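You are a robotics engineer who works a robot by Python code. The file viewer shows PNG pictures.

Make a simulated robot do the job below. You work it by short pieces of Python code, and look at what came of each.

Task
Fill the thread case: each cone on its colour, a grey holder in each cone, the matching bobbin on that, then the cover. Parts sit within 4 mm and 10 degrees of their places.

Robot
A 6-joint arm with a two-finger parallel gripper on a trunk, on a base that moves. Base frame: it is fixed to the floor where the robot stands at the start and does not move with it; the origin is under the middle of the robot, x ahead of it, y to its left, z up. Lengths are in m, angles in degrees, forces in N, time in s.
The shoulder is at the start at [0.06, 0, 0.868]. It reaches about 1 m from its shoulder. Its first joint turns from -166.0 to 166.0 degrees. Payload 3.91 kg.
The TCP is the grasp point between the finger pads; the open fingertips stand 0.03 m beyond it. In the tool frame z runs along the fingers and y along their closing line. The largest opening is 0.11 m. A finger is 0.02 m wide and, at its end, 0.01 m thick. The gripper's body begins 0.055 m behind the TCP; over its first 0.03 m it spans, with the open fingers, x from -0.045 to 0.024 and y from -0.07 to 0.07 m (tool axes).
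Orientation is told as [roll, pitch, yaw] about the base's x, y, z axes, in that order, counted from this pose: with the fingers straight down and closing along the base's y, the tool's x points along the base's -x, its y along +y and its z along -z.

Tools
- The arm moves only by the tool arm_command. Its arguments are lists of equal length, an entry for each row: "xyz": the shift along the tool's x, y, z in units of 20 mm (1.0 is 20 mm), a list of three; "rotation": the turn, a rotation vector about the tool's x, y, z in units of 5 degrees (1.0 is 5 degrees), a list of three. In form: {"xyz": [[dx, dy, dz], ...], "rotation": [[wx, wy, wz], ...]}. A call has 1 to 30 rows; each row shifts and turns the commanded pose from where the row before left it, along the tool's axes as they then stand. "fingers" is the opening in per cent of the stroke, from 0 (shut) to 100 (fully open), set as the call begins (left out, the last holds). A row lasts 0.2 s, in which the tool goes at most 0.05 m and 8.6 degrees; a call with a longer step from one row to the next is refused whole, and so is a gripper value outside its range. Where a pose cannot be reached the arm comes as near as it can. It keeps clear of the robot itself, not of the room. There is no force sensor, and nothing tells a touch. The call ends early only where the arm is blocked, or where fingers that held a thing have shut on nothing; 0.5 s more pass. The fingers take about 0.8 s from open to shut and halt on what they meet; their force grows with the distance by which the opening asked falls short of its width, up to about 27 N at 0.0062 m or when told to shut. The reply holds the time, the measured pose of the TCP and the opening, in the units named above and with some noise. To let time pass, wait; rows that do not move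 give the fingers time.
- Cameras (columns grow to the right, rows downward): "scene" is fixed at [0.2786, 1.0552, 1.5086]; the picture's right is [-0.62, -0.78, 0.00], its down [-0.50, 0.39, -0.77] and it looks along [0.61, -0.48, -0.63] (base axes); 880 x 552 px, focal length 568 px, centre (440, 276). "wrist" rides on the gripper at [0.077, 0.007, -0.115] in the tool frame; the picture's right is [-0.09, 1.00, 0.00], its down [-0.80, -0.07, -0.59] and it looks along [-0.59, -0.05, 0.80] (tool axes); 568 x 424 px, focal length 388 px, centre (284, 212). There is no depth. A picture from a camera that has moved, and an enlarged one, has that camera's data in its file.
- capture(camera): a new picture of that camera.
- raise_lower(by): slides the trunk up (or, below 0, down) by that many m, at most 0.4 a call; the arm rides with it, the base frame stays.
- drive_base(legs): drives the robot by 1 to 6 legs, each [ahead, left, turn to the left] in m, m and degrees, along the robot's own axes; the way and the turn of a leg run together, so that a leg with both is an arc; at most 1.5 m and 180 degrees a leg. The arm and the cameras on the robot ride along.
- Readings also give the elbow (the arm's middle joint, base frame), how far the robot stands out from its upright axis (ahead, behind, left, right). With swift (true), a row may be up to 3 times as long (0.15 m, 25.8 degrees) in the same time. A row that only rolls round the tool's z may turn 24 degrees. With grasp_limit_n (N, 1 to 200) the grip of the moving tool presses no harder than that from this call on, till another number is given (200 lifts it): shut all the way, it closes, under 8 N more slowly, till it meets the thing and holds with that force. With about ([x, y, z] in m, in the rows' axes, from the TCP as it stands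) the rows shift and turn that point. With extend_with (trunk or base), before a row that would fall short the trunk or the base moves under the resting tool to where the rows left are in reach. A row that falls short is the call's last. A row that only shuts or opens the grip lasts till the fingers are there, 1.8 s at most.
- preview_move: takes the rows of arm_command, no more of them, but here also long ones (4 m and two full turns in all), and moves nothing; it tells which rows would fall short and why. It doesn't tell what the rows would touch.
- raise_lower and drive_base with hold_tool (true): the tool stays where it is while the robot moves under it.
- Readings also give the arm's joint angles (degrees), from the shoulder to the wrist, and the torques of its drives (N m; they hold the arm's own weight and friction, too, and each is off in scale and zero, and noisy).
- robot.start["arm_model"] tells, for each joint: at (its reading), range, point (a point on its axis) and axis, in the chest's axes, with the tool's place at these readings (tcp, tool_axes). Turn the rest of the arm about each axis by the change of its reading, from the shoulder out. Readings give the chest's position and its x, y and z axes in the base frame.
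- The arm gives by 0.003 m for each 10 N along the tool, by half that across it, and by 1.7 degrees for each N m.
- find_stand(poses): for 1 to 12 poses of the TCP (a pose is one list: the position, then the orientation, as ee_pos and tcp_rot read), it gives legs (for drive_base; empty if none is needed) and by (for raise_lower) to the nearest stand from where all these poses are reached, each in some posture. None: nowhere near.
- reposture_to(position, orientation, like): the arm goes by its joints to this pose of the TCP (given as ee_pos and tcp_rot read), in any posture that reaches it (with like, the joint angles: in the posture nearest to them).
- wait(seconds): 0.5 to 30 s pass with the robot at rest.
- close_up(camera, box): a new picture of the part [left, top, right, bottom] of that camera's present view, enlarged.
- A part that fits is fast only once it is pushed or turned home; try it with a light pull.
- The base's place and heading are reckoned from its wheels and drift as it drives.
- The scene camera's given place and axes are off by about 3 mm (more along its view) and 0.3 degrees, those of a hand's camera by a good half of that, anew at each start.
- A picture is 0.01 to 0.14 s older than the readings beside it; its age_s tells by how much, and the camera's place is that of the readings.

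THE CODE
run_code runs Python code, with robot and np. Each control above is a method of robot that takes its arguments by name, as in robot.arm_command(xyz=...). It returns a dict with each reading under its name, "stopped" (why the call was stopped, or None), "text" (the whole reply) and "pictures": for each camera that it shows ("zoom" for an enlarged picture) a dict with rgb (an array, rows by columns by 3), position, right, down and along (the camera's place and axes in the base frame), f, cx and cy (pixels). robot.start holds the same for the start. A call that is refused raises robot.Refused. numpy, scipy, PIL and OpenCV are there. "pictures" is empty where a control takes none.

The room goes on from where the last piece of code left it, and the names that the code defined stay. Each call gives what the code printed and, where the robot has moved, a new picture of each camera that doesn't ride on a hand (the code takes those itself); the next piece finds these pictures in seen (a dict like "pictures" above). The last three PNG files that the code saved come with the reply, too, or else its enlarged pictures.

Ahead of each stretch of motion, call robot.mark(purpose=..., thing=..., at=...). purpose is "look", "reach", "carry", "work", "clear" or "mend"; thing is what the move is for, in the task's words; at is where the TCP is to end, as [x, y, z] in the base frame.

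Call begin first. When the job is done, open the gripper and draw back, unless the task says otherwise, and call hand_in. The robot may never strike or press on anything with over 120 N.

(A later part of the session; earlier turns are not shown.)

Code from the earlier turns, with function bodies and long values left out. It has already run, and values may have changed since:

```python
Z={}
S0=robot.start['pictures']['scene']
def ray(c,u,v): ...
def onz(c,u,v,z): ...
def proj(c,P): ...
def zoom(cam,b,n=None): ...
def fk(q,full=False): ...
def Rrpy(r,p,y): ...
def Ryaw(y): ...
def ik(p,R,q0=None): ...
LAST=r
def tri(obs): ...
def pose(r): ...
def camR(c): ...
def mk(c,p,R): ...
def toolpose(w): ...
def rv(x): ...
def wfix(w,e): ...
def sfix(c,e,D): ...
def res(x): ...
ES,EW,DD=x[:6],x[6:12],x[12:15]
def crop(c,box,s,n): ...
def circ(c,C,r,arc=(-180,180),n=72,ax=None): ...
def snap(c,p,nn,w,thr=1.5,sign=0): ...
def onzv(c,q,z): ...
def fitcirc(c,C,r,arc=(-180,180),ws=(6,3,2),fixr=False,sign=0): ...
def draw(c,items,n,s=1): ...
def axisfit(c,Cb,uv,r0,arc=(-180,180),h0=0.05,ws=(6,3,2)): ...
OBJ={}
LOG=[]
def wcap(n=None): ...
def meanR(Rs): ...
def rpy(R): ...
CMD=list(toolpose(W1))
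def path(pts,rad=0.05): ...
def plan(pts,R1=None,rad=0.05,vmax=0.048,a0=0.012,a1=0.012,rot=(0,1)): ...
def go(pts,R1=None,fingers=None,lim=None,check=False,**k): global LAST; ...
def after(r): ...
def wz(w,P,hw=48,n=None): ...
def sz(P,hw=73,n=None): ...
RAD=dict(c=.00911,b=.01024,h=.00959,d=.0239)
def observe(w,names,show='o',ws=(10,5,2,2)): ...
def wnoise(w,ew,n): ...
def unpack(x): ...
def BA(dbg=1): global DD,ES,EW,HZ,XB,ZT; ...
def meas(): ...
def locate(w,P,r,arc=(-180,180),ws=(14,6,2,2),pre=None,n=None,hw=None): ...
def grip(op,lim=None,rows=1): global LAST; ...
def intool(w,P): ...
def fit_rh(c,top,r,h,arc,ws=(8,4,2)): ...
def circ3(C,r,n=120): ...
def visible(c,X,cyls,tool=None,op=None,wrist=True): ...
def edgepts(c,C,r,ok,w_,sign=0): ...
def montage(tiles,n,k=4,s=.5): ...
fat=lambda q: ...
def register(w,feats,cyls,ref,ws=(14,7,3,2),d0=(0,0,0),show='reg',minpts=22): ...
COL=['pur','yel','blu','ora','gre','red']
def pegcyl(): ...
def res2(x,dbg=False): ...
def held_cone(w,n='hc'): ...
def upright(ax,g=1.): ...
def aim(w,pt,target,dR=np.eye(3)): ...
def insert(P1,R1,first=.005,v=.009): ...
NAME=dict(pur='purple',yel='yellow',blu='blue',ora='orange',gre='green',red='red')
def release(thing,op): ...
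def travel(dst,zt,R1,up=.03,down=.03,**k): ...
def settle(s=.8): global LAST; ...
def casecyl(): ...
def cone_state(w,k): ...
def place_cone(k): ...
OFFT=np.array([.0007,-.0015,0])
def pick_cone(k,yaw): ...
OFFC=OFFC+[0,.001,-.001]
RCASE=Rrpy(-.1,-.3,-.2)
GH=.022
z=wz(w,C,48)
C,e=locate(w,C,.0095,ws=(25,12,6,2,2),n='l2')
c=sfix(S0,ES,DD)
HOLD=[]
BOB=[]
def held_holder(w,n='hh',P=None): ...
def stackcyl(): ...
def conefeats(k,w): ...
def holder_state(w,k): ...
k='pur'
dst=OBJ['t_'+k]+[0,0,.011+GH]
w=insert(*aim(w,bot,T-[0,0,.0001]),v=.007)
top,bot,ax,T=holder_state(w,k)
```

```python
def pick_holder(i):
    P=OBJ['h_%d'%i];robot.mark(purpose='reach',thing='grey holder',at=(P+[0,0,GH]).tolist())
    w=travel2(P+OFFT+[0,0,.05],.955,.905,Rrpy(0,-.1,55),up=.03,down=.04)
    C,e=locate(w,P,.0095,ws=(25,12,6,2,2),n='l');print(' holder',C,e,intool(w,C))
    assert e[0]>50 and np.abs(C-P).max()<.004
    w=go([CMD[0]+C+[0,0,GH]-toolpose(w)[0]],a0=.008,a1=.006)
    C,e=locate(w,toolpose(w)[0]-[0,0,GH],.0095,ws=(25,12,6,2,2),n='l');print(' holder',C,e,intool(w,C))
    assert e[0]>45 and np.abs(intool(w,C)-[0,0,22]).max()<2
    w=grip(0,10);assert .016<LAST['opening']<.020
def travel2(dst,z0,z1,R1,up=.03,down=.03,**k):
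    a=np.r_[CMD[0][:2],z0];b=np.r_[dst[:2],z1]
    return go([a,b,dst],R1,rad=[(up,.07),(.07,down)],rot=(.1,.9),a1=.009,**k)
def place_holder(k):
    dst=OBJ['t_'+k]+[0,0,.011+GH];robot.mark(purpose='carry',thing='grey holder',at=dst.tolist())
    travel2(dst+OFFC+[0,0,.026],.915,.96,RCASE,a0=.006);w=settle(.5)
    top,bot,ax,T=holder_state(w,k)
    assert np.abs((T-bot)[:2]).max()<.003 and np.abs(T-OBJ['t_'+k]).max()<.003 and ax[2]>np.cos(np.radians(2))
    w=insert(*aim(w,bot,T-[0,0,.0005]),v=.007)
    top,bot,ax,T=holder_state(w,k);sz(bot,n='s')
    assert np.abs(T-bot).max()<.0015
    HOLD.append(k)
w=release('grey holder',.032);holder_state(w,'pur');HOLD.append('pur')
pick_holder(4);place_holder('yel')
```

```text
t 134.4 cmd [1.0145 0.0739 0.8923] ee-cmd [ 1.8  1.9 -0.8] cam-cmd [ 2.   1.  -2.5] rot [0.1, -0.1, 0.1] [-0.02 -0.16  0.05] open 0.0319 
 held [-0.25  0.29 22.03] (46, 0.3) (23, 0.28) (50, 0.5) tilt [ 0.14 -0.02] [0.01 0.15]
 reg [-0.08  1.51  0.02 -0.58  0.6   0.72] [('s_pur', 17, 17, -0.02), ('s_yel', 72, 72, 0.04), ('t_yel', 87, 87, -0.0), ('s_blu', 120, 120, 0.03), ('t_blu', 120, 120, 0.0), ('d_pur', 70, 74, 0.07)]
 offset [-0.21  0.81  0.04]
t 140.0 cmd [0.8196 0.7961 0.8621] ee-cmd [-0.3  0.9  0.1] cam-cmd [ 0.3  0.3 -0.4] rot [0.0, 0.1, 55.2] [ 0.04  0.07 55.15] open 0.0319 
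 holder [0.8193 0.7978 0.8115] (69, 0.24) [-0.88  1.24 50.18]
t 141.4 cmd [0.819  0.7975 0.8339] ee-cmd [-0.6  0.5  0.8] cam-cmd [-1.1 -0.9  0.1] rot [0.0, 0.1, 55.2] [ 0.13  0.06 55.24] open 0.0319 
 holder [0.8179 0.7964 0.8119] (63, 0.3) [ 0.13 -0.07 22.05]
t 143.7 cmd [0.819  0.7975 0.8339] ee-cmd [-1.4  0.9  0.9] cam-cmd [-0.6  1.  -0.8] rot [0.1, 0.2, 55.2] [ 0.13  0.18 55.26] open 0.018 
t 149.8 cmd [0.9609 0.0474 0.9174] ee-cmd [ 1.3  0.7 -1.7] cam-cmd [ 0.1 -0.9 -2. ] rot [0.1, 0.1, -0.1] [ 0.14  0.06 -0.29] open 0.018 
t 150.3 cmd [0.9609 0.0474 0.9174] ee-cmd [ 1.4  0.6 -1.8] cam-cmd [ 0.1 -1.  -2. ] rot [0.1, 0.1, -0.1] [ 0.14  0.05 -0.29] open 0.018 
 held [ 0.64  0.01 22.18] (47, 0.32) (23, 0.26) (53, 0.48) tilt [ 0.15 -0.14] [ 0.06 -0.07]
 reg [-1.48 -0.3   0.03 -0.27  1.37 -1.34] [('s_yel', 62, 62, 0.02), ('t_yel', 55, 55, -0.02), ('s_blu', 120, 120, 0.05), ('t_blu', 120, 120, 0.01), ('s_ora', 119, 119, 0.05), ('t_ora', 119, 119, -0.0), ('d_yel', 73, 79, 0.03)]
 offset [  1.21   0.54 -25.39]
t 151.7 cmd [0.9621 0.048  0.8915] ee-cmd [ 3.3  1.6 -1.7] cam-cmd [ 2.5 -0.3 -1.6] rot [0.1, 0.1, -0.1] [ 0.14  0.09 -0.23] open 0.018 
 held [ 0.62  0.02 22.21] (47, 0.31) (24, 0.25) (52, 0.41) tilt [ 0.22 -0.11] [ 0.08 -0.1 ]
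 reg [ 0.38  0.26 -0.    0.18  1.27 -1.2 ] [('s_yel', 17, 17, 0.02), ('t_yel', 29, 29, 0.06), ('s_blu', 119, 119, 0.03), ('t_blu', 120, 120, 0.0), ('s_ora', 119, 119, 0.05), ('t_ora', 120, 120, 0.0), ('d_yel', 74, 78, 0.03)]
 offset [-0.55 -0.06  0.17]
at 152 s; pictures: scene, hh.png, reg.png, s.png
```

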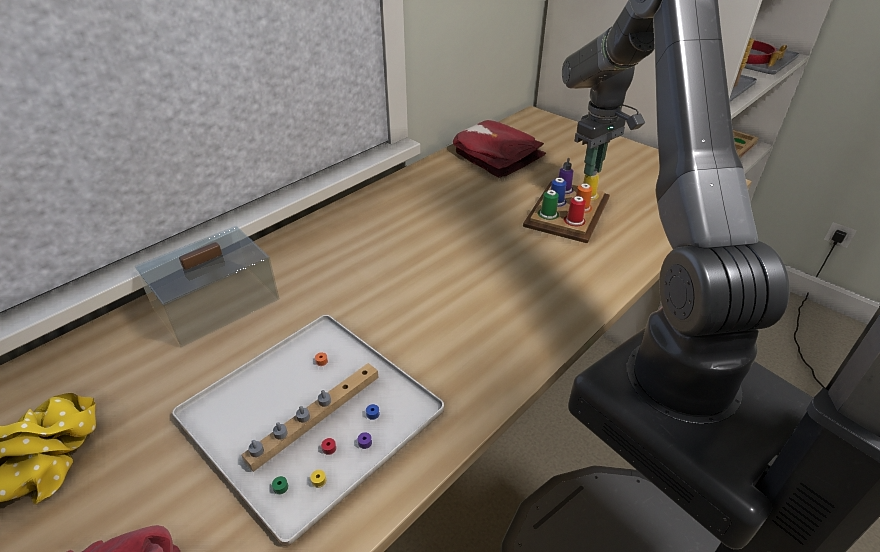

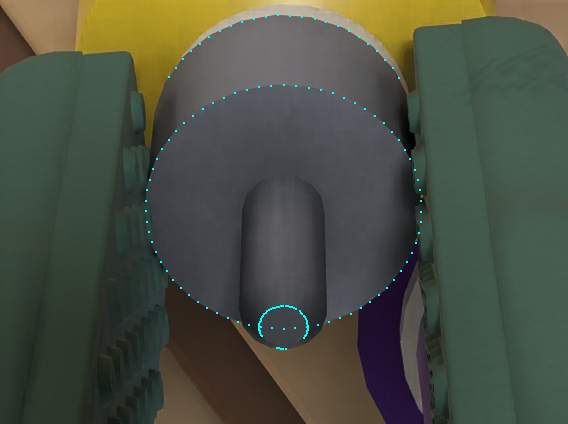

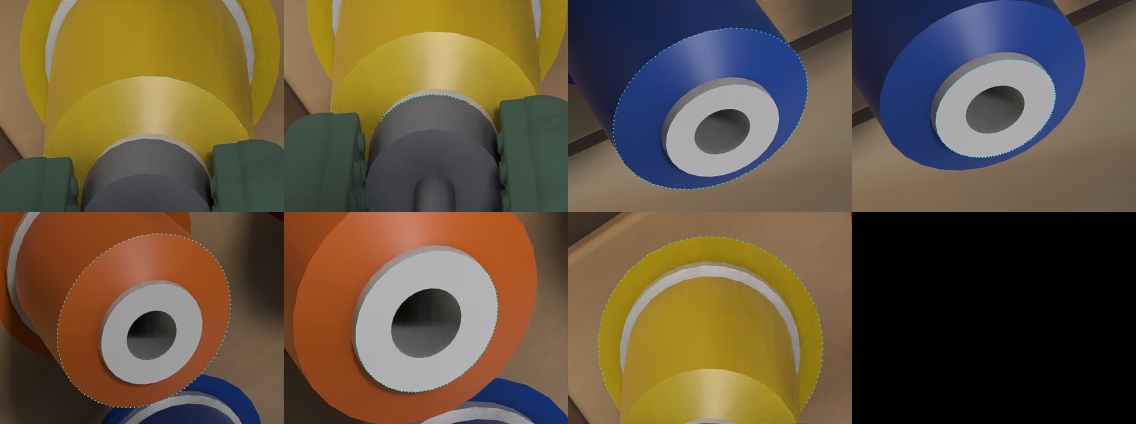

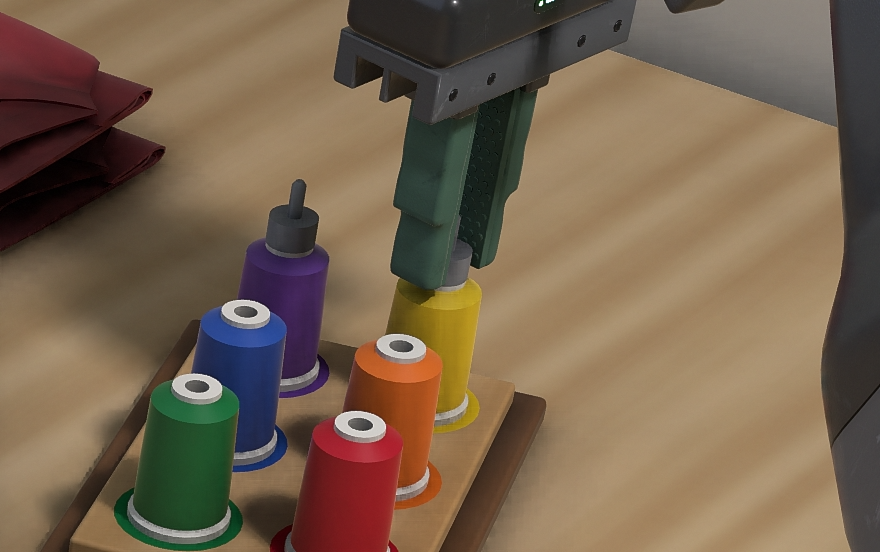

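```python
release('grey holder',.032);pick_holder(3);place_holder('blu')
```

```text
t 152.4 cmd [0.9621 0.048  0.8915] ee-cmd [ 2.6  2.3 -2.1] cam-cmd [ 2.4  1.5 -2.9] rot [0.2, 0.2, -0.1] [ 0.08  0.03 -0.18] open 0.0323 
t 158.1 cmd [0.8138 0.8357 0.8621] ee-cmd [-2.1  0.4  0. ] cam-cmd [-0.8  1.7 -0.2] rot [0.3, -0.1, 55.0] [ 0.31 -0.33 54.97] open 0.0323 
 holder [0.8131 0.838  0.8115] (69, 0.3) [-0.37 -0.1  50.36]
t 159.4 cmd [0.814  0.8364 0.8337] ee-cmd [-0.9  1.3  0.1] cam-cmd [-0.8  0.9 -0.3] rot [0.3, -0.2, 54.9] [ 0.25 -0.25 55.  ] open 0.0323 
 holder [0.8129 0.8374 0.8116] (64, 0.33) [ 0.07  0.24 21.84]
t 161.7 cmd [0.814  0.8364 0.8337] ee-cmd [-1.7  0.9  0.9] cam-cmd [-0.7  1.9  0.4] rot [0.2, 0.0, 55.0] [ 0.15 -0.12 54.96] open 0.0179 
t 167.5 cmd [0.9883 0.1279 0.9174] ee-cmd [ 0.6  2.  -1.3] cam-cmd [ 1.5  1.6 -1.5] rot [0.3, 0.3, -0.1] [ 0.15  0.11 -0.12] open 0.0179 
t 168.0 cmd [0.9883 0.1279 0.9174] ee-cmd [ 0.8  1.8 -1.2] cam-cmd [ 1.7  1.5 -1.4] rot [0.3, 0.3, -0.1] [ 0.17  0.11 -0.12] open 0.0179 
 held [ 0.27  0.02 21.77] (47, 0.33) (24, 0.29) (53, 0.43) tilt [ 0.29 -0.02] [0.1  0.05]
 reg [-0.46  1.04  0.37 -0.37  0.21  0.54] [('s_pur', 13, 14, -0.04), ('s_yel', 27, 35, 0.09), ('s_blu', 66, 66, 0.05), ('t_blu', 69, 69, -0.0), ('s_ora', 62, 62, 0.06), ('t_ora', 74, 74, 0.02), ('s_gre', 120, 120, 0.02), ('t_gre', 120, 120, -0.0), ('d_blu', 74, 77, 0.05)]
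 offset [  0.3   -0.53 -26.08]
t 169.6 cmd [0.9886 0.1274 0.8908] ee-cmd [ 1.3  1.6 -0. ] cam-cmd [ 2.6  1.2 -1.6] rot [0.3, 0.3, -0.1] [0.17 0.03 0.  ] open 0.0179 
 held [ 0.27  0.02 21.75] (46, 0.34) (24, 0.32) (52, 0.44) tilt [ 0.23 -0.17] [0.02 0.03]
 reg [ 0.36  0.73 -0.19 -0.54 -0.19  3.12] [('s_pur', 12, 12, -0.03), ('s_yel', 34, 42, 0.07), ('s_blu', 39, 39, 0.0), ('t_blu', 5, 5, -0.04), ('s_ora', 71, 71, 0.04), ('t_ora', 86, 86, -0.01), ('s_gre', 120, 120, 0.03), ('t_gre', 120, 120, 0.0), ('d_blu', 68, 72, 0.04)]
 offset [-0.1  -0.03  0.14]
at 170 s; pictures: scene, hh.png, reg.png, s.png
```

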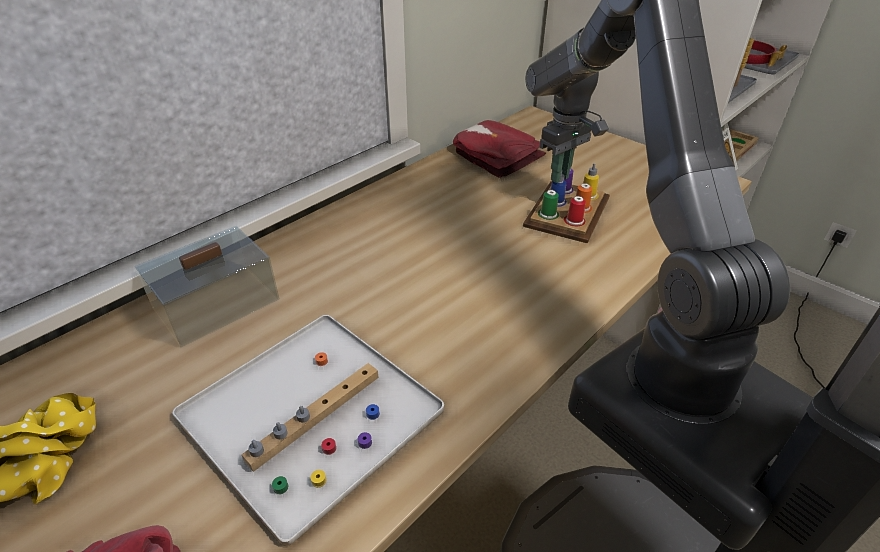

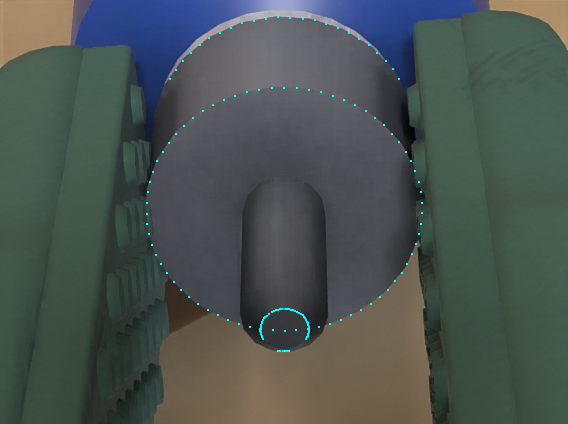

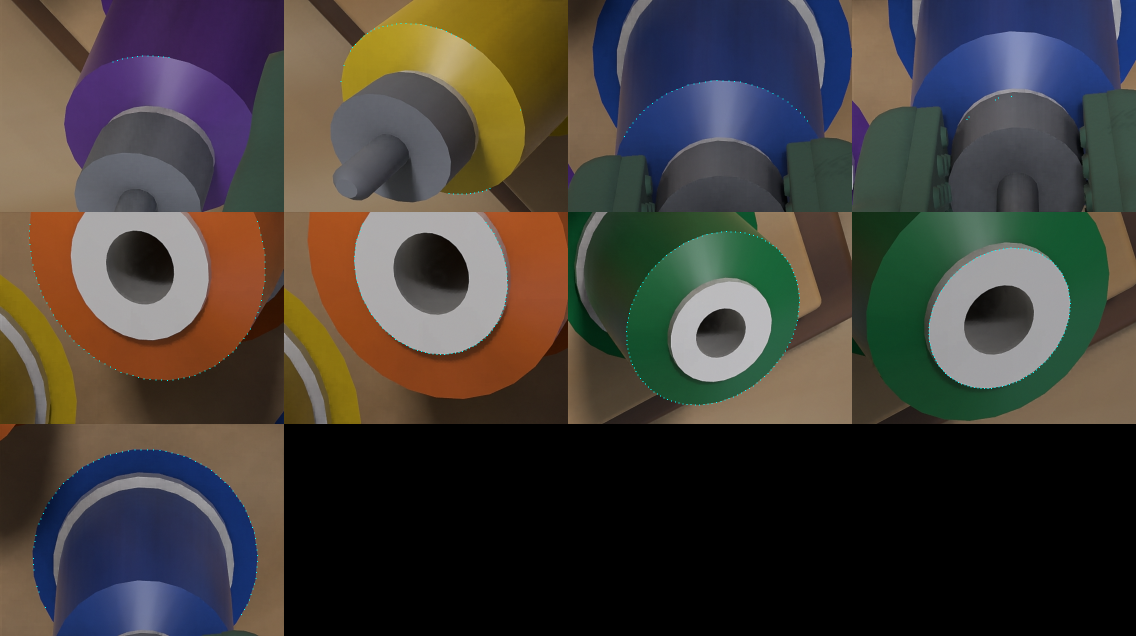

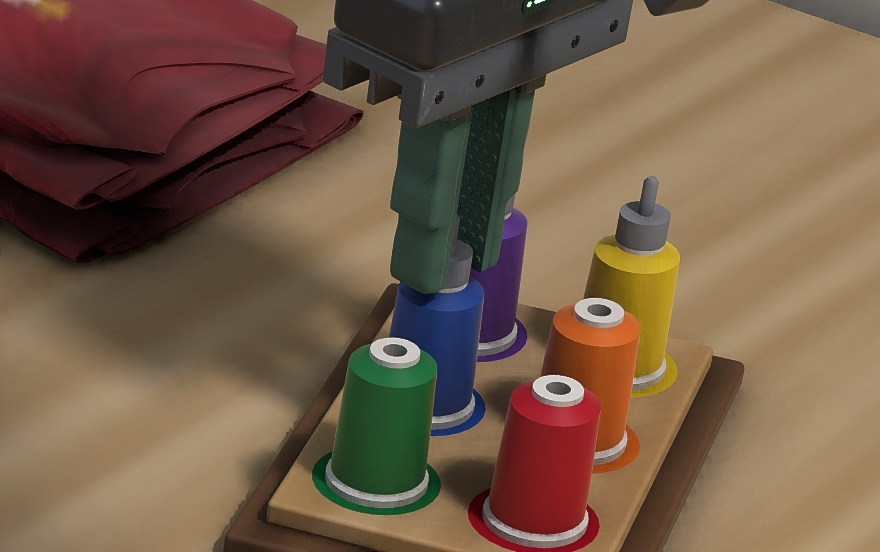

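```python
release('grey holder',.032);pick_holder(2);place_holder('ora')
```

```text
t 170.4 cmd [0.9886 0.1274 0.8908] ee-cmd [ 2.6  0.9 -1.8] cam-cmd [ 2.9  0.5 -1.8] rot [0.4, 0.3, -0.1] [ 0.28  0.17 -0.12] open 0.0321 
t 176.0 cmd [0.8079 0.8754 0.8621] ee-cmd [-1.   0.7  1.6] cam-cmd [-1.2  0.8  0.9] rot [0.2, 0.0, 55.0] [ 0.11 -0.05 54.9 ] open 0.0321 
 holder [0.8067 0.8775 0.8109] (66, 0.24) [-1.08  0.62 52.03]
t 177.3 cmd [0.808  0.8767 0.8321] ee-cmd [-2.7  0.7  0.9] cam-cmd [-1.6  2.   1.1] rot [0.1, 0.0, 55.0] [-0.01 -0.07 54.95] open 0.0321 
 holder [0.8068 0.8784 0.8116] (65, 0.33) [ 0.05 -0.55 21.64]
t 179.7 cmd [0.808  0.8767 0.8321] ee-cmd [-2.8  0.9  1. ] cam-cmd [-1.   1.2  1.1] rot [0.5, 0.1, 55.4] [ 0.44 -0.11 55.34] open 0.0182 
t 185.7 cmd [0.9353 0.1015 0.9174] ee-cmd [ 2.7  1.8 -1.7] cam-cmd [ 3.  -0.1 -2.6] rot [0.1, -0.1, 0.0] [ 0.02 -0.16 -0.13] open 0.0182 
t 186.2 cmd [0.9353 0.1015 0.9174] ee-cmd [ 2.7  1.6 -1.7] cam-cmd [ 3.  -0.3 -2.6] rot [0.1, -0.1, 0.0] [ 0.05 -0.16 -0.13] open 0.0182 
 held [ 1.2   0.04 21.46] (45, 0.29) (24, 0.29) (53, 0.44) tilt [-0.08  0.17] [-0.3   0.18]
 reg [ 0.16 -0.19 -0.88 -0.27  1.88  0.1 ] [('s_pur', 7, 8, 0.04), ('s_yel', 27, 30, -0.01), ('s_ora', 69, 69, 0.02), ('t_ora', 67, 67, -0.01), ('s_gre', 120, 120, 0.04), ('t_gre', 120, 120, 0.0), ('s_red', 120, 120, 0.03), ('t_red', 120, 120, 0.0), ('d_ora', 74, 79, 0.04)]
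 offset [  0.39   0.02 -26.41]
t 187.7 cmd [0.9357 0.1015 0.8905] ee-cmd [0.7 1.5 0.1] cam-cmd [ 2.6  1.6 -0.9] rot [0.1, -0.1, 0.0] [ 0.11 -0.13 -0.08] open 0.0182 
 held [ 1.09  0.03 21.65] (46, 0.33) (24, 0.32) (57, 0.41) tilt [0.09 0.1 ] [-0.24  0.  ]
 reg [0.4  1.62 0.13 0.3  1.66 0.85] [('s_yel', 30, 34, -0.06), ('s_ora', 5, 5, 0.05), ('s_gre', 120, 120, 0.04), ('t_gre', 120, 120, 0.02), ('s_red', 120, 120, 0.04), ('t_red', 120, 120, -0.0), ('d_ora', 74, 78, 0.06)]
 offset [ 0.6  -0.1   0.04]
at 188 s; pictures: scene, hh.png, reg.png, s.png
```

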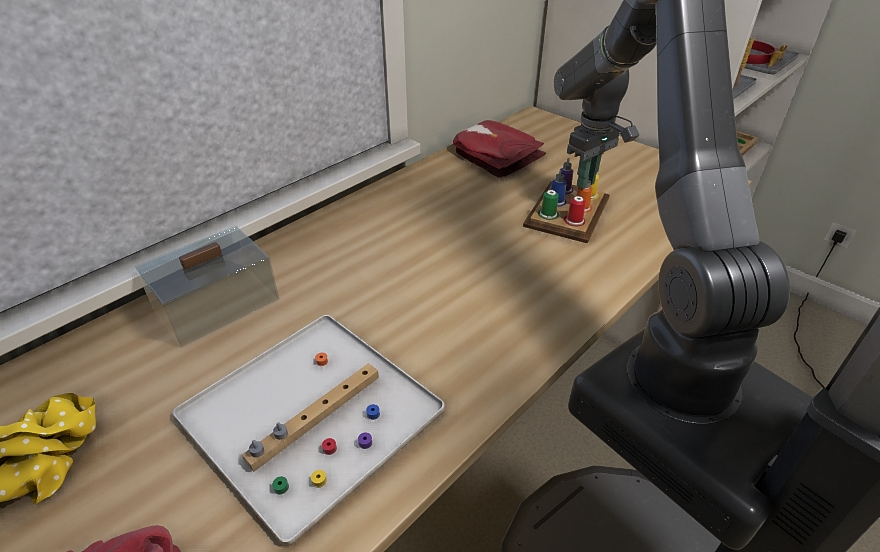

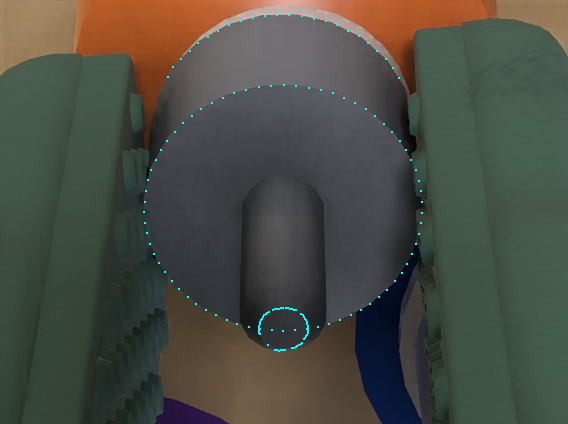

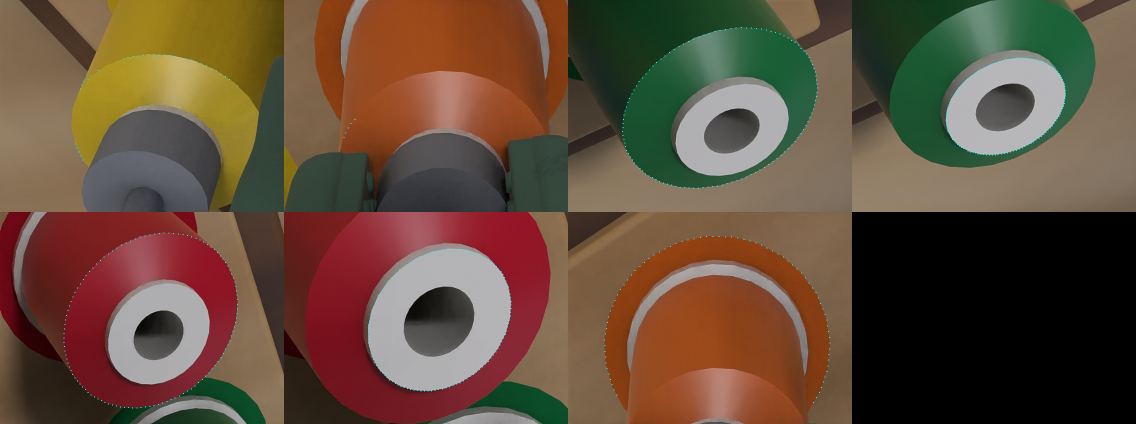

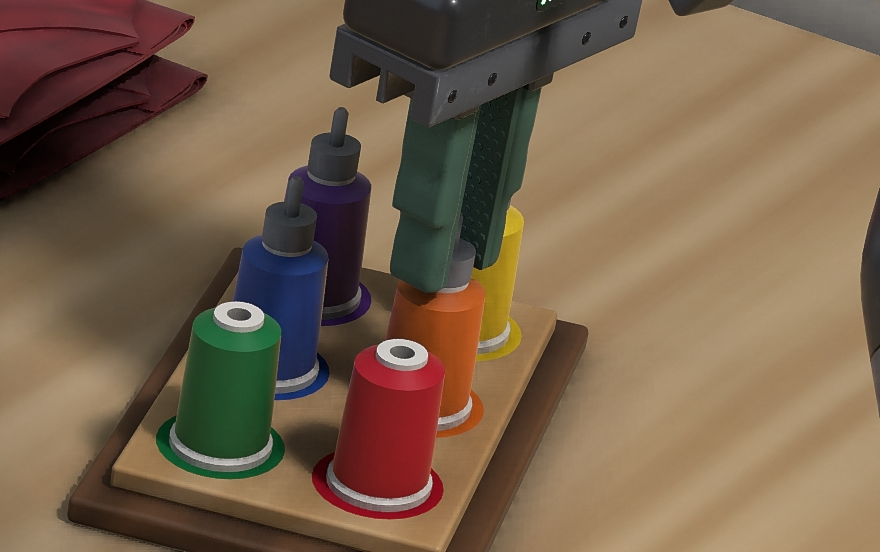

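```python
release('grey holder',.032);pick_holder(1);place_holder('gre')
```

```text
t 188.4 cmd [0.9357 0.1015 0.8905] ee-cmd [ 1.5  0.2 -2.1] cam-cmd [ 1.8  1.  -2.6] rot [0.2, 0.0, 0.0] [ 0.11 -0.15 -0.19] open 0.0321 
t 194.3 cmd [0.802  0.915  0.8621] ee-cmd [-0.1  2.3  0.1] cam-cmd [-0.4  1.5 -0. ] rot [0.3, 0.1, 55.2] [ 0.1   0.09 55.07] open 0.0321 
 holder [0.8008 0.916  0.8115] (68, 0.32) [ 0.88  0.25 50.55]
t 195.5 cmd [0.8012 0.9144 0.8335] ee-cmd [-1.3  1.9  1. ] cam-cmd [-1.   1.1  0. ] rot [0.3, 0.1, 55.2] [ 0.13  0.02 55.06] open 0.0321 
 holder [0.8009 0.916  0.8111] (65, 0.35) [-0.76 -0.34 22.48]
t 197.4 cmd [0.8012 0.9144 0.8335] ee-cmd [-1.   2.   0.7] cam-cmd [-0.7  1.3 -0.3] rot [0.2, 0.1, 55.2] [ 0.05  0.04 55.06] open 0.0178 
t 203.7 cmd [0.9624 0.1821 0.9174] ee-cmd [ 2.2  1.9 -1. ] cam-cmd [ 2.7  0.8 -1.9] rot [0.0, -0.1, -0.2] [-0.06 -0.13 -0.22] open 0.0178 
t 204.2 cmd [0.9624 0.1821 0.9174] ee-cmd [ 2.2  1.8 -1. ] cam-cmd [ 2.7  0.7 -1.9] rot [0.0, -0.1, -0.2] [-0.04 -0.13 -0.23] open 0.0178 
 held [-0.13  0.02 22.22] (46, 0.29) (24, 0.28) (50, 0.42) tilt [0.27 0.08] [0.04 0.15]
 reg [ 0.95  0.86 -0.24 -0.84  0.33 -0.29] [('s_blu', 52, 52, 0.0), ('s_ora', 20, 22, 0.01), ('s_gre', 69, 69, 0.04), ('t_gre', 72, 72, 0.02), ('s_red', 58, 58, 0.05), ('t_red', 64, 64, 0.03), ('d_gre', 77, 79, 0.05)]
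 offset [  0.22   0.19 -25.68]
t 205.5 cmd [0.9626 0.1823 0.8912] ee-cmd [ 2.3  1.5 -0. ] cam-cmd [ 3.   0.9 -1.8] rot [0.0, -0.1, -0.2] [ 0.04 -0.2  -0.2 ] open 0.0178 
 held [-0.09  0.02 22.14] (45, 0.33) (23, 0.27) (57, 0.43) tilt [0.14 0.07] [-0.11  0.06]
 reg [ 0.67  1.12 -0.42 -0.21 -0.24 -0.35] [('s_blu', 54, 54, 0.02), ('s_ora', 22, 22, -0.01), ('s_gre', 29, 29, -0.0), ('t_gre', 28, 28, 0.07), ('s_red', 68, 68, 0.03), ('t_red', 79, 79, -0.0), ('d_gre', 75, 78, 0.04)]
 offset [-0.54 -0.01  0.17]
at 206 s; pictures: scene, hh.png, reg.png, s.png
```

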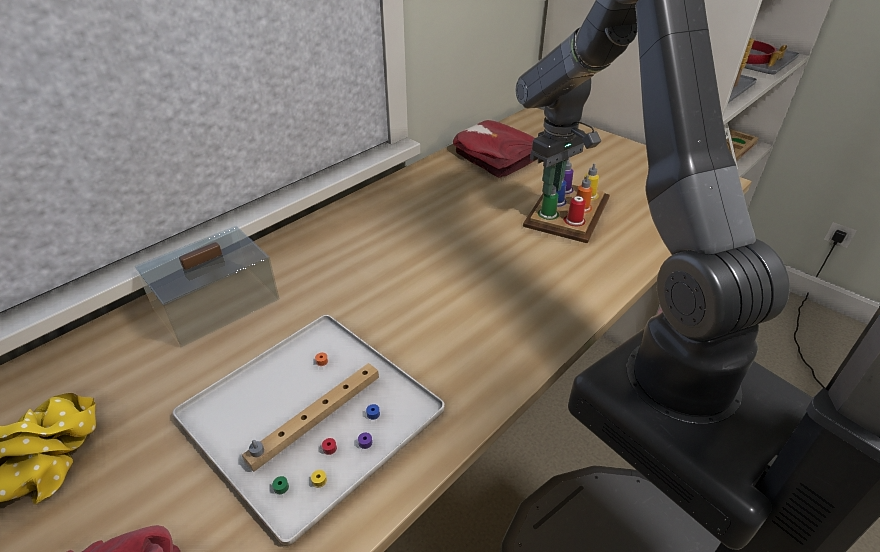

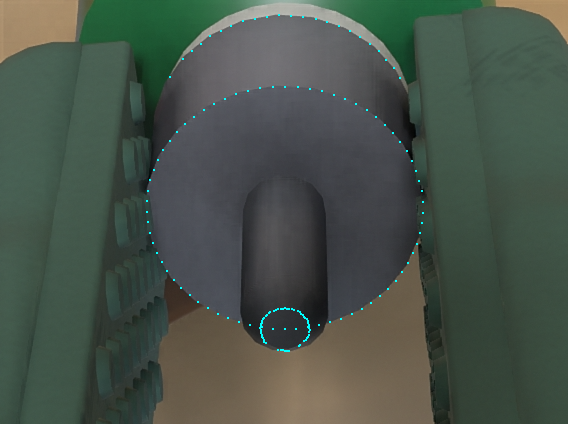

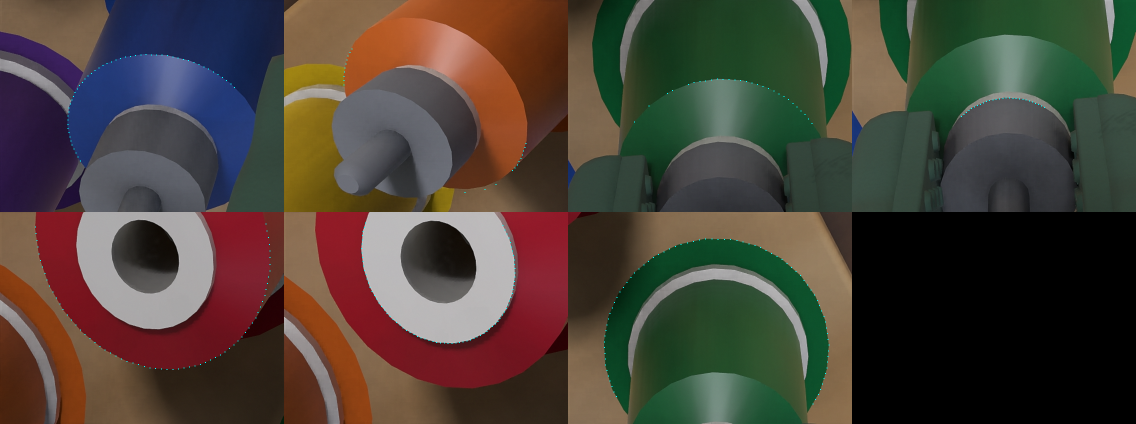

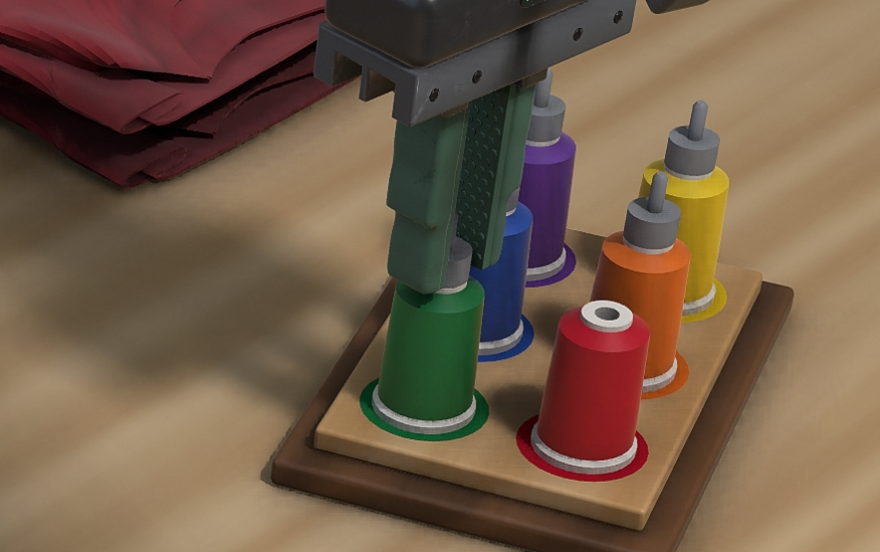

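```python
release('grey holder',.032);pick_holder(0);place_holder('red')
def clear(k,yaw,left,op=.032):
    R=Ryaw(yaw);P=OBJ['b_'+k];m=1
    obs=[(OBJ['b_'+j],.0102) for j in left if j!=k]+[(OBJ['h_0']+(OBJ['h_5']-OBJ['h_0'])*t,.0125) for t in np.linspace(-.05,1.05,60)]
    for O,r in obs:
        t=np.abs(R.T@(O-P));m=min(m,np.hypot(max(0,t[0]-.01),max(0,t[1]-op/2-.012))-r)
    return round(m*1e3)
for i,k in enumerate(COL): print(k,OBJ['b_'+k],{y:clear(k,y,COL[i:]) for y in range(-20,111,10)})
```

```text
t 206.3 cmd [0.9626 0.1823 0.8912] ee-cmd [ 2.   0.7 -1. ] cam-cmd [ 1.5  0.3 -2.1] rot [0.0, 0.0, -0.2] [ 0.   -0.05 -0.23] open 0.0321 
t 211.8 cmd [0.7962 0.9547 0.8621] ee-cmd [0.1 1.4 1.1] cam-cmd [0.8 0.5 0.9] rot [0.5, 0.1, 55.3] [ 0.44  0.   55.22] open 0.0321 
 holder [0.7956 0.9552 0.8116] (68, 0.29) [ 0.78  0.69 51.37]
t 213.1 cmd [0.7948 0.9547 0.8327] ee-cmd [-1.5  0.8  1.1] cam-cmd [-1.   2.6  0.6] rot [0.5, 0.1, 55.3] [ 0.47  0.05 55.26] open 0.0321 
 holder [0.7946 0.9567 0.8113] (66, 0.36) [ 0.01 -1.15 22.09]
t 215.4 cmd [0.7948 0.9547 0.8327] ee-cmd [-1.4  0.5  0.9] cam-cmd [-0.8  2.2  0.5] rot [0.3, 0.2, 55.3] [ 0.21  0.08 55.18] open 0.0179 
t 221.7 cmd [0.9082 0.1554 0.9174] ee-cmd [ 1.8  1.9 -1.2] cam-cmd [ 2.7  0.8 -1. ] rot [0.0, 0.0, 0.1] [-0.08 -0.12  0.07] open 0.0179 
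t 222.2 cmd [0.9082 0.1554 0.9174] ee-cmd [ 1.6  2.2 -1.1] cam-cmd [ 2.5  1.1 -0.9] rot [0.0, 0.0, 0.1] [-0.08 -0.13  0.07] open 0.0179 
 held [-0.34  0.03 21.95] (46, 0.38) (23, 0.28) (53, 0.51) tilt [0.35 0.31] [0.07 0.41]
 reg [ 0.6   0.74  0.93  0.31 -0.49  0.06] [('s_ora', 15, 16, -0.03), ('s_red', 69, 69, 0.0), ('t_red', 77, 77, -0.01), ('d_red', 78, 78, 0.02)]
 offset [ -0.11  -0.35 -25.79]
t 223.8 cmd [0.9081 0.155  0.8911] ee-cmd [ 3.   0.7 -1.1] cam-cmd [ 1.6  0.1 -0.4] rot [0.0, 0.0, 0.1] [-0.06 -0.02 -0.04] open 0.0179 
 held [-0.37  0.05 22.03] (45, 0.36) (23, 0.31) (59, 0.4) tilt [0.39 0.4 ] [0.11 0.38]
 reg [-0.32  0.    0.19  9.66  8.68 -1.44] [('s_ora', 21, 33, 0.09), ('s_red', 39, 39, -0.02), ('d_red', 65, 65, 0.02)]
 offset [ 0.02  0.31 -0.71]
pur [0.724  0.823  0.7947] {-20: 13, -10: 12, 0: 13, 10: 14, 20: 12, 30: 12, 40: 13, 50: 13, 60: 12, 70: 12, 80: 14, 90: 18, 100: 21, 110: 17}
yel [0.7117 0.9063 0.7947] {-20: 13, -10: 12, 0: 12, 10: 14, 20: 12, 30: 12, 40: 14, 50: 13, 60: 12, 70: 12, 80: 14, 90: 18, 100: 21, 110: 17}
blu [0.7599 0.7858 0.7947] {-20: 26, -10: 29, 0: 34, 10: 37, 20: 32, 30: 28, 40: 24, 50: 22, 60: 19, 70: 18, 80: 18, 90: 18, 100: 19, 110: 18}
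ora [0.9043 0.7943 0.7947] {-20: 49, -10: 53, 0: 58, 10: 61, 20: 56, 30: 52, 40: 48, 50: 45, 60: 43, 70: 42, 80: 42, 90: 42, 100: 43, 110: 42}
gre [0.7352 0.9523 0.7947] {-20: 28, -10: 33, 0: 36, 10: 37, 20: 32, 30: 28, 40: 24, 50: 22, 60: 20, 70: 18, 80: 18, 90: 19, 100: 19, 110: 18}
red [0.7479 0.8692 0.7947] {-20: 25, -10: 29, 0: 33, 10: 37, 20: 32, 30: 28, 40: 24, 50: 21, 60: 19, 70: 18, 80: 18, 90: 18, 100: 19, 110: 18}
at 224 s; pictures: scene, hh.png, reg.png, s.png
```

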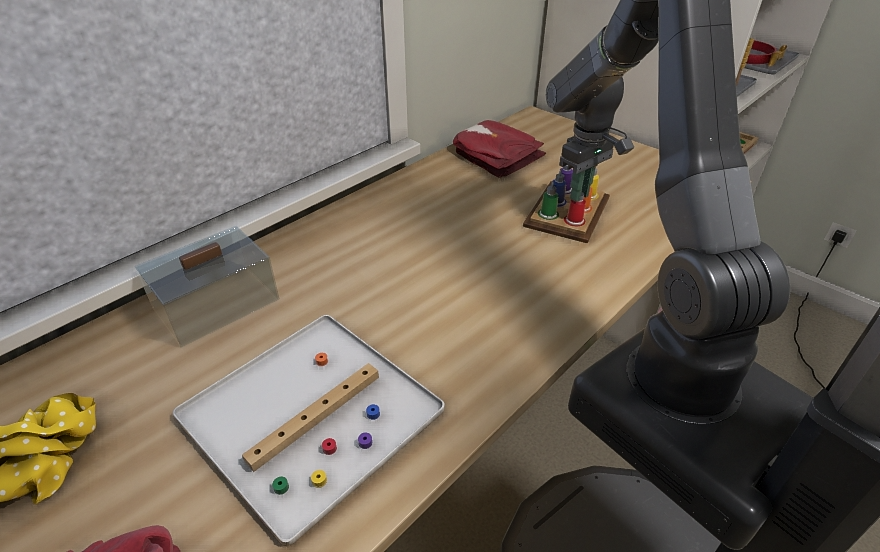

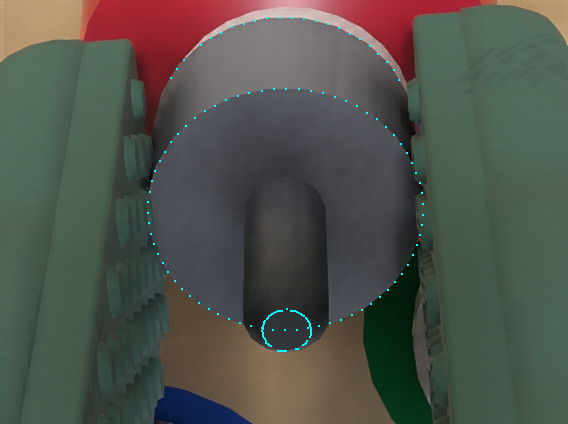

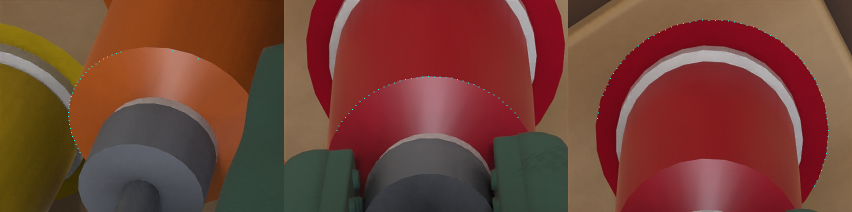

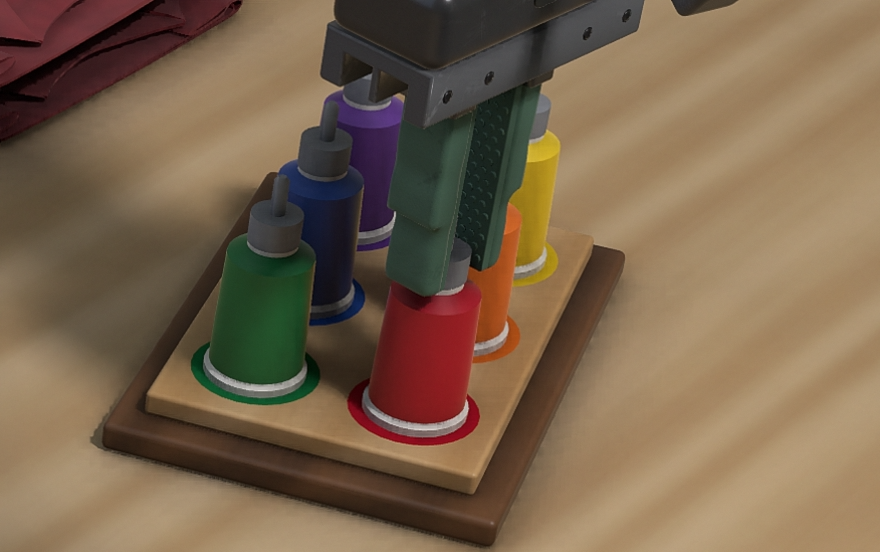

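```python
GB=.0208
w=release('grey holder',.032);held_holder(w,None)
P=OBJ['b_pur'];robot.mark(purpose='reach',thing='purple bobbin',at=(P+[0,0,GB]).tolist())
w=travel2(P+OFFT+[0,0,.045],.955,.89,Rrpy(-.05,-.1,10),up=.03,down=.04)
C,e=locate(w,P,RAD['b'],pre=.0031,ws=(25,12,6,2,2),n='l');print(' bobbin',C,e,intool(w,C),RAD)
z=wz(w,C,48);c=wfix(z,EW)
print('bottom',fit_rh(c,C,.0102,.0117,(-75,75),(4,3,2)),fitcirc(c,C,.0031,ws=(3,2))[:2])
c=sfix(sz(OBJ['d_blu']+[-.03,-.01,.04],n='s'),ES,DD);it=[]
for k in COL:
    P=OBJ['t_'+k];C2,r2,q2,e2=fitcirc(c,P-[0,0,.00606],.016,[(-110,110)],ws=(3,2,2),fixr=True)
    C1,r,q,e=fitcirc(c,P+[0,0,.011],.0095,[(-150,150)],ws=(4,2,2),fixr=True);it+=[q,q2]
    print(k,(C1-P)*1e3,e,(C2-P)*1e3,e2);OBJ['p_'+k]=C1
draw(Z['s'],it,'s')
```

```text
t 224.5 cmd [0.9081 0.155  0.8911] ee-cmd [ 2.1  1.2 -1.5] cam-cmd [ 1.   0.6 -0.3] rot [0.0, 0.1, 0.1] [-0.03  0.05 -0.04] open 0.0321 
 held [-0.25 -0.16 22.43] (48, 0.31) (22, 0.44) (64, 0.51) tilt [ 0.54 -0.19] [-0.13 -0.06]
t 229.8 cmd [0.7247 0.8215 0.8397] ee-cmd [-1.5  0.3  1.4] cam-cmd [-1.1  0.9  1.2] rot [0.0, 0.2, 10.1] [-0.    0.12 10.06] open 0.0321 
 bobbin [0.7231 0.8226 0.7948] (70, 0.26) [ 0.32  0.32 46.1 ] {'c': np.float64(0.009005973520299174), 'b': np.float64(0.010178812980821465), 'h': np.float64(0.009503328695758257), 'd': np.float64(0.023721038429930032)}
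bottom (np.float64(0.009943732577173979), np.float64(0.012371161780176998), np.float64(0.2767370138148376), 50) (array([0.7232, 0.8226, 0.7948]), np.float64(0.0031325836236542697))
pur [ 0.1564 -0.7047 11.    ] (58, 0.2) [ 0.113  -0.5501 -6.06  ] (39, 0.3)
yel [ 0.0748  0.2065 11.    ] (44, 0.2) [ 0.1136  0.4016 -6.06  ] (39, 0.23)
blu [-0.0036  0.1239 11.    ] (58, 0.15) [ 0.048  -0.0783 -6.06  ] (41, 0.29)
ora [-0.6808  0.0094 11.    ] (60, 0.18) [-0.7122  0.3558 -6.06  ] (42, 0.27)
gre [ 0.0857  0.3125 11.    ] (59, 0.16) [ 0.2402  0.2368 -6.06  ] (42, 0.19)
red [-0.3458 -0.5037 11.    ] (60, 0.17) [ 0.2235 -0.3157 -6.06  ] (44, 0.24)
at 230 s; pictures: scene, l.png, s.png
```

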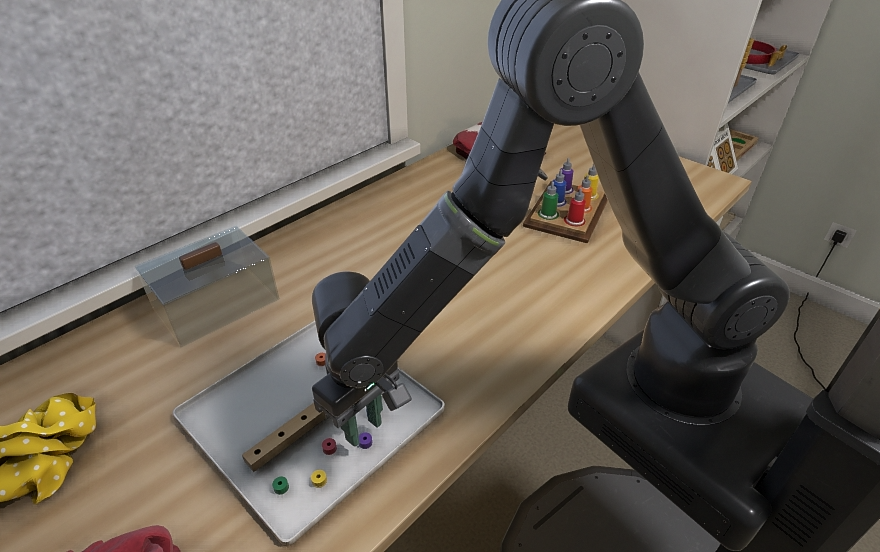

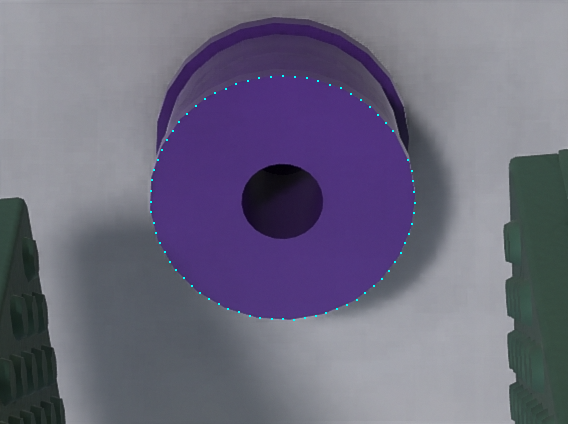

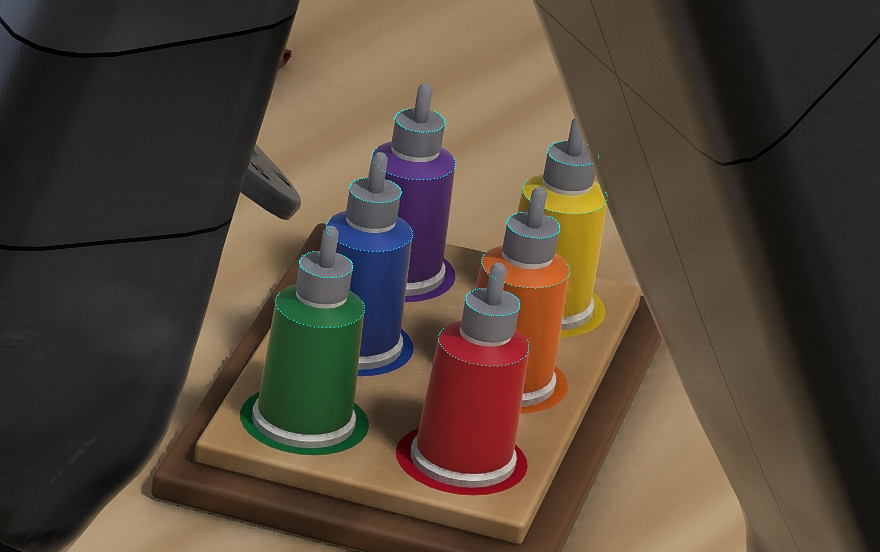

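```python
for k in COL:
    P=OBJ['t_'+k];C2=fitcirc(c,P-[0,0,.00606],.016,[(-110,110)],ws=(3,2,2),fixr=True)[0];OBJ['t_'+k]=np.r_[C2[:2],P[2]]
HB=.0117
cz=wfix(z,EW);B0_=fitcirc(cz,C-[0,0,HB],RAD['b'],(-60,60),ws=(8,4,2),fixr=True,sign=1);print('standing bottom',(B0_[0]-C)*1e3,B0_[3])
def held_bob(w,n='hb'):
    p,R=toolpose(w)
    top,e=locate(w,p+R@[0,0,GB],RAD['b'],arc=[(-75,75),(110,250)],pre=.00313,ws=(25,12,6,2,2))
    z=wz(w,top,48);c=wfix(z,EW)
    B,_,q1,e1=fitcirc(c,top-[0,0,HB],RAD['b'],(-60,60),ws=(8,4,2),fixr=True)
    ax=(top-B)/np.linalg.norm(top-B)
    if n: draw(z,fat(np.r_[q1,circ(c,top,RAD['b'])[0],circ(c,top,.00313,n=24)[0]]),n)
    print(' held',intool(w,top),e,e1,'tilt',np.degrees(ax[:2]).round(2))
    return top,ax
def bob_state(w,k):
    top,ax=held_bob(w);bot=top-ax*HB
    f=conefeats(k,w)+[('p_'+j,OBJ['p_'+j],.0095) for j in COL if j not in BOB and np.linalg.norm(OBJ['p_'+j]-OBJ['p_'+k])<.09 and (j!=k or bot[2]>OBJ['p_'+k][2]+.008)]
    xr,F,Q=register(w,f,stackcyl()+[(top,.0112,top[2]-.013,top[2]+.001)],OBJ['p_'+k],ws=(22,10,4,2,2),minpts=18)
    T=OBJ['p_'+k]+xr[:3];print(' offset',((T-bot)*1e3).round(2));return top,bot,ax,T
def grab_bob(w,C):
    w=go([CMD[0]+C+[0,0,GB]-toolpose(w)[0]],a0=.008,a1=.006)
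    C,e=locate(w,toolpose(w)[0]-[0,0,GB],RAD['b'],pre=.00313,ws=(25,12,6,2,2),n='l');print(' bobbin',C,e,intool(w,C))
    assert e[0]>45 and np.abs(intool(w,C)-[0,0,GB*1e3]).max()<2
    w=grip(0,10);held_bob(w);assert .017<LAST['opening']<.0215
def carry_bob(k):
    dst=OBJ['p_'+k]+[0,0,HB+GB];robot.mark(purpose='carry',thing=NAME[k]+' bobbin',at=dst.tolist())
    travel2(dst+OFFC+[0,0,.022],.90,.965,RCASE,a0=.009);w=settle(.5)
    return (w,)+bob_state(w,k)
grab_bob(w,C)
w,top,bot,ax,T=carry_bob('pur');sz(bot,n='s')
```

```text
standing bottom [ -0.0022  -0.0073 -11.7   ] (22, 0.26)
t 230.9 cmd [0.7242 0.8217 0.8144] ee-cmd [-0.9  0.8  1.6] cam-cmd [-1.5 -1.7  1. ] rot [0.0, 0.2, 10.1] [-0.05  0.12 10.09] open 0.0321 
 bobbin [0.7226 0.8214 0.7945] (72, 0.25) [-0.12  1.41 20.97]
t 232.9 cmd [0.7242 0.8217 0.8144] ee-cmd [-1.3  1.2  1.9] cam-cmd [-0.6 -1.5  1. ] rot [0.0, 0.1, 10.1] [ 0.1  -0.11 10.03] open 0.0197 
 held [-0.04  0.01 20.98] (57, 0.41) (19, 0.34) tilt [-0.25 -0.36]
t 239.2 cmd [1.0147 0.0738 0.9239] ee-cmd [ 1.1  2.  -2.4] cam-cmd [ 1.7  1.9 -3.4] rot [-0.2, 0.2, 0.2] [-0.32  0.13  0.26] open 0.0197 
t 239.7 cmd [1.0147 0.0738 0.9239] ee-cmd [ 1.3  1.9 -2.4] cam-cmd [ 1.8  1.7 -3.4] rot [-0.2, 0.2, 0.2] [-0.31  0.12  0.26] open 0.0197 
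 held [-0.21  0.   21.13] (55, 0.33) (21, 0.27) tilt [0.05 0.16]
 reg [-0.24  1.45 -0.41 -2.19  0.93  1.72] [('s_pur', 72, 72, 0.02), ('s_yel', 58, 58, 0.06), ('s_blu', 93, 94, 0.02), ('d_pur', 75, 79, 0.05), ('p_pur', 57, 57, -0.04), ('p_yel', 74, 74, 0.02), ('p_blu', 103, 103, -0.0)]
 offset [ -0.03  -0.16 -20.23]
at 240 s; pictures: scene, hb.png, reg.png, s.png
```

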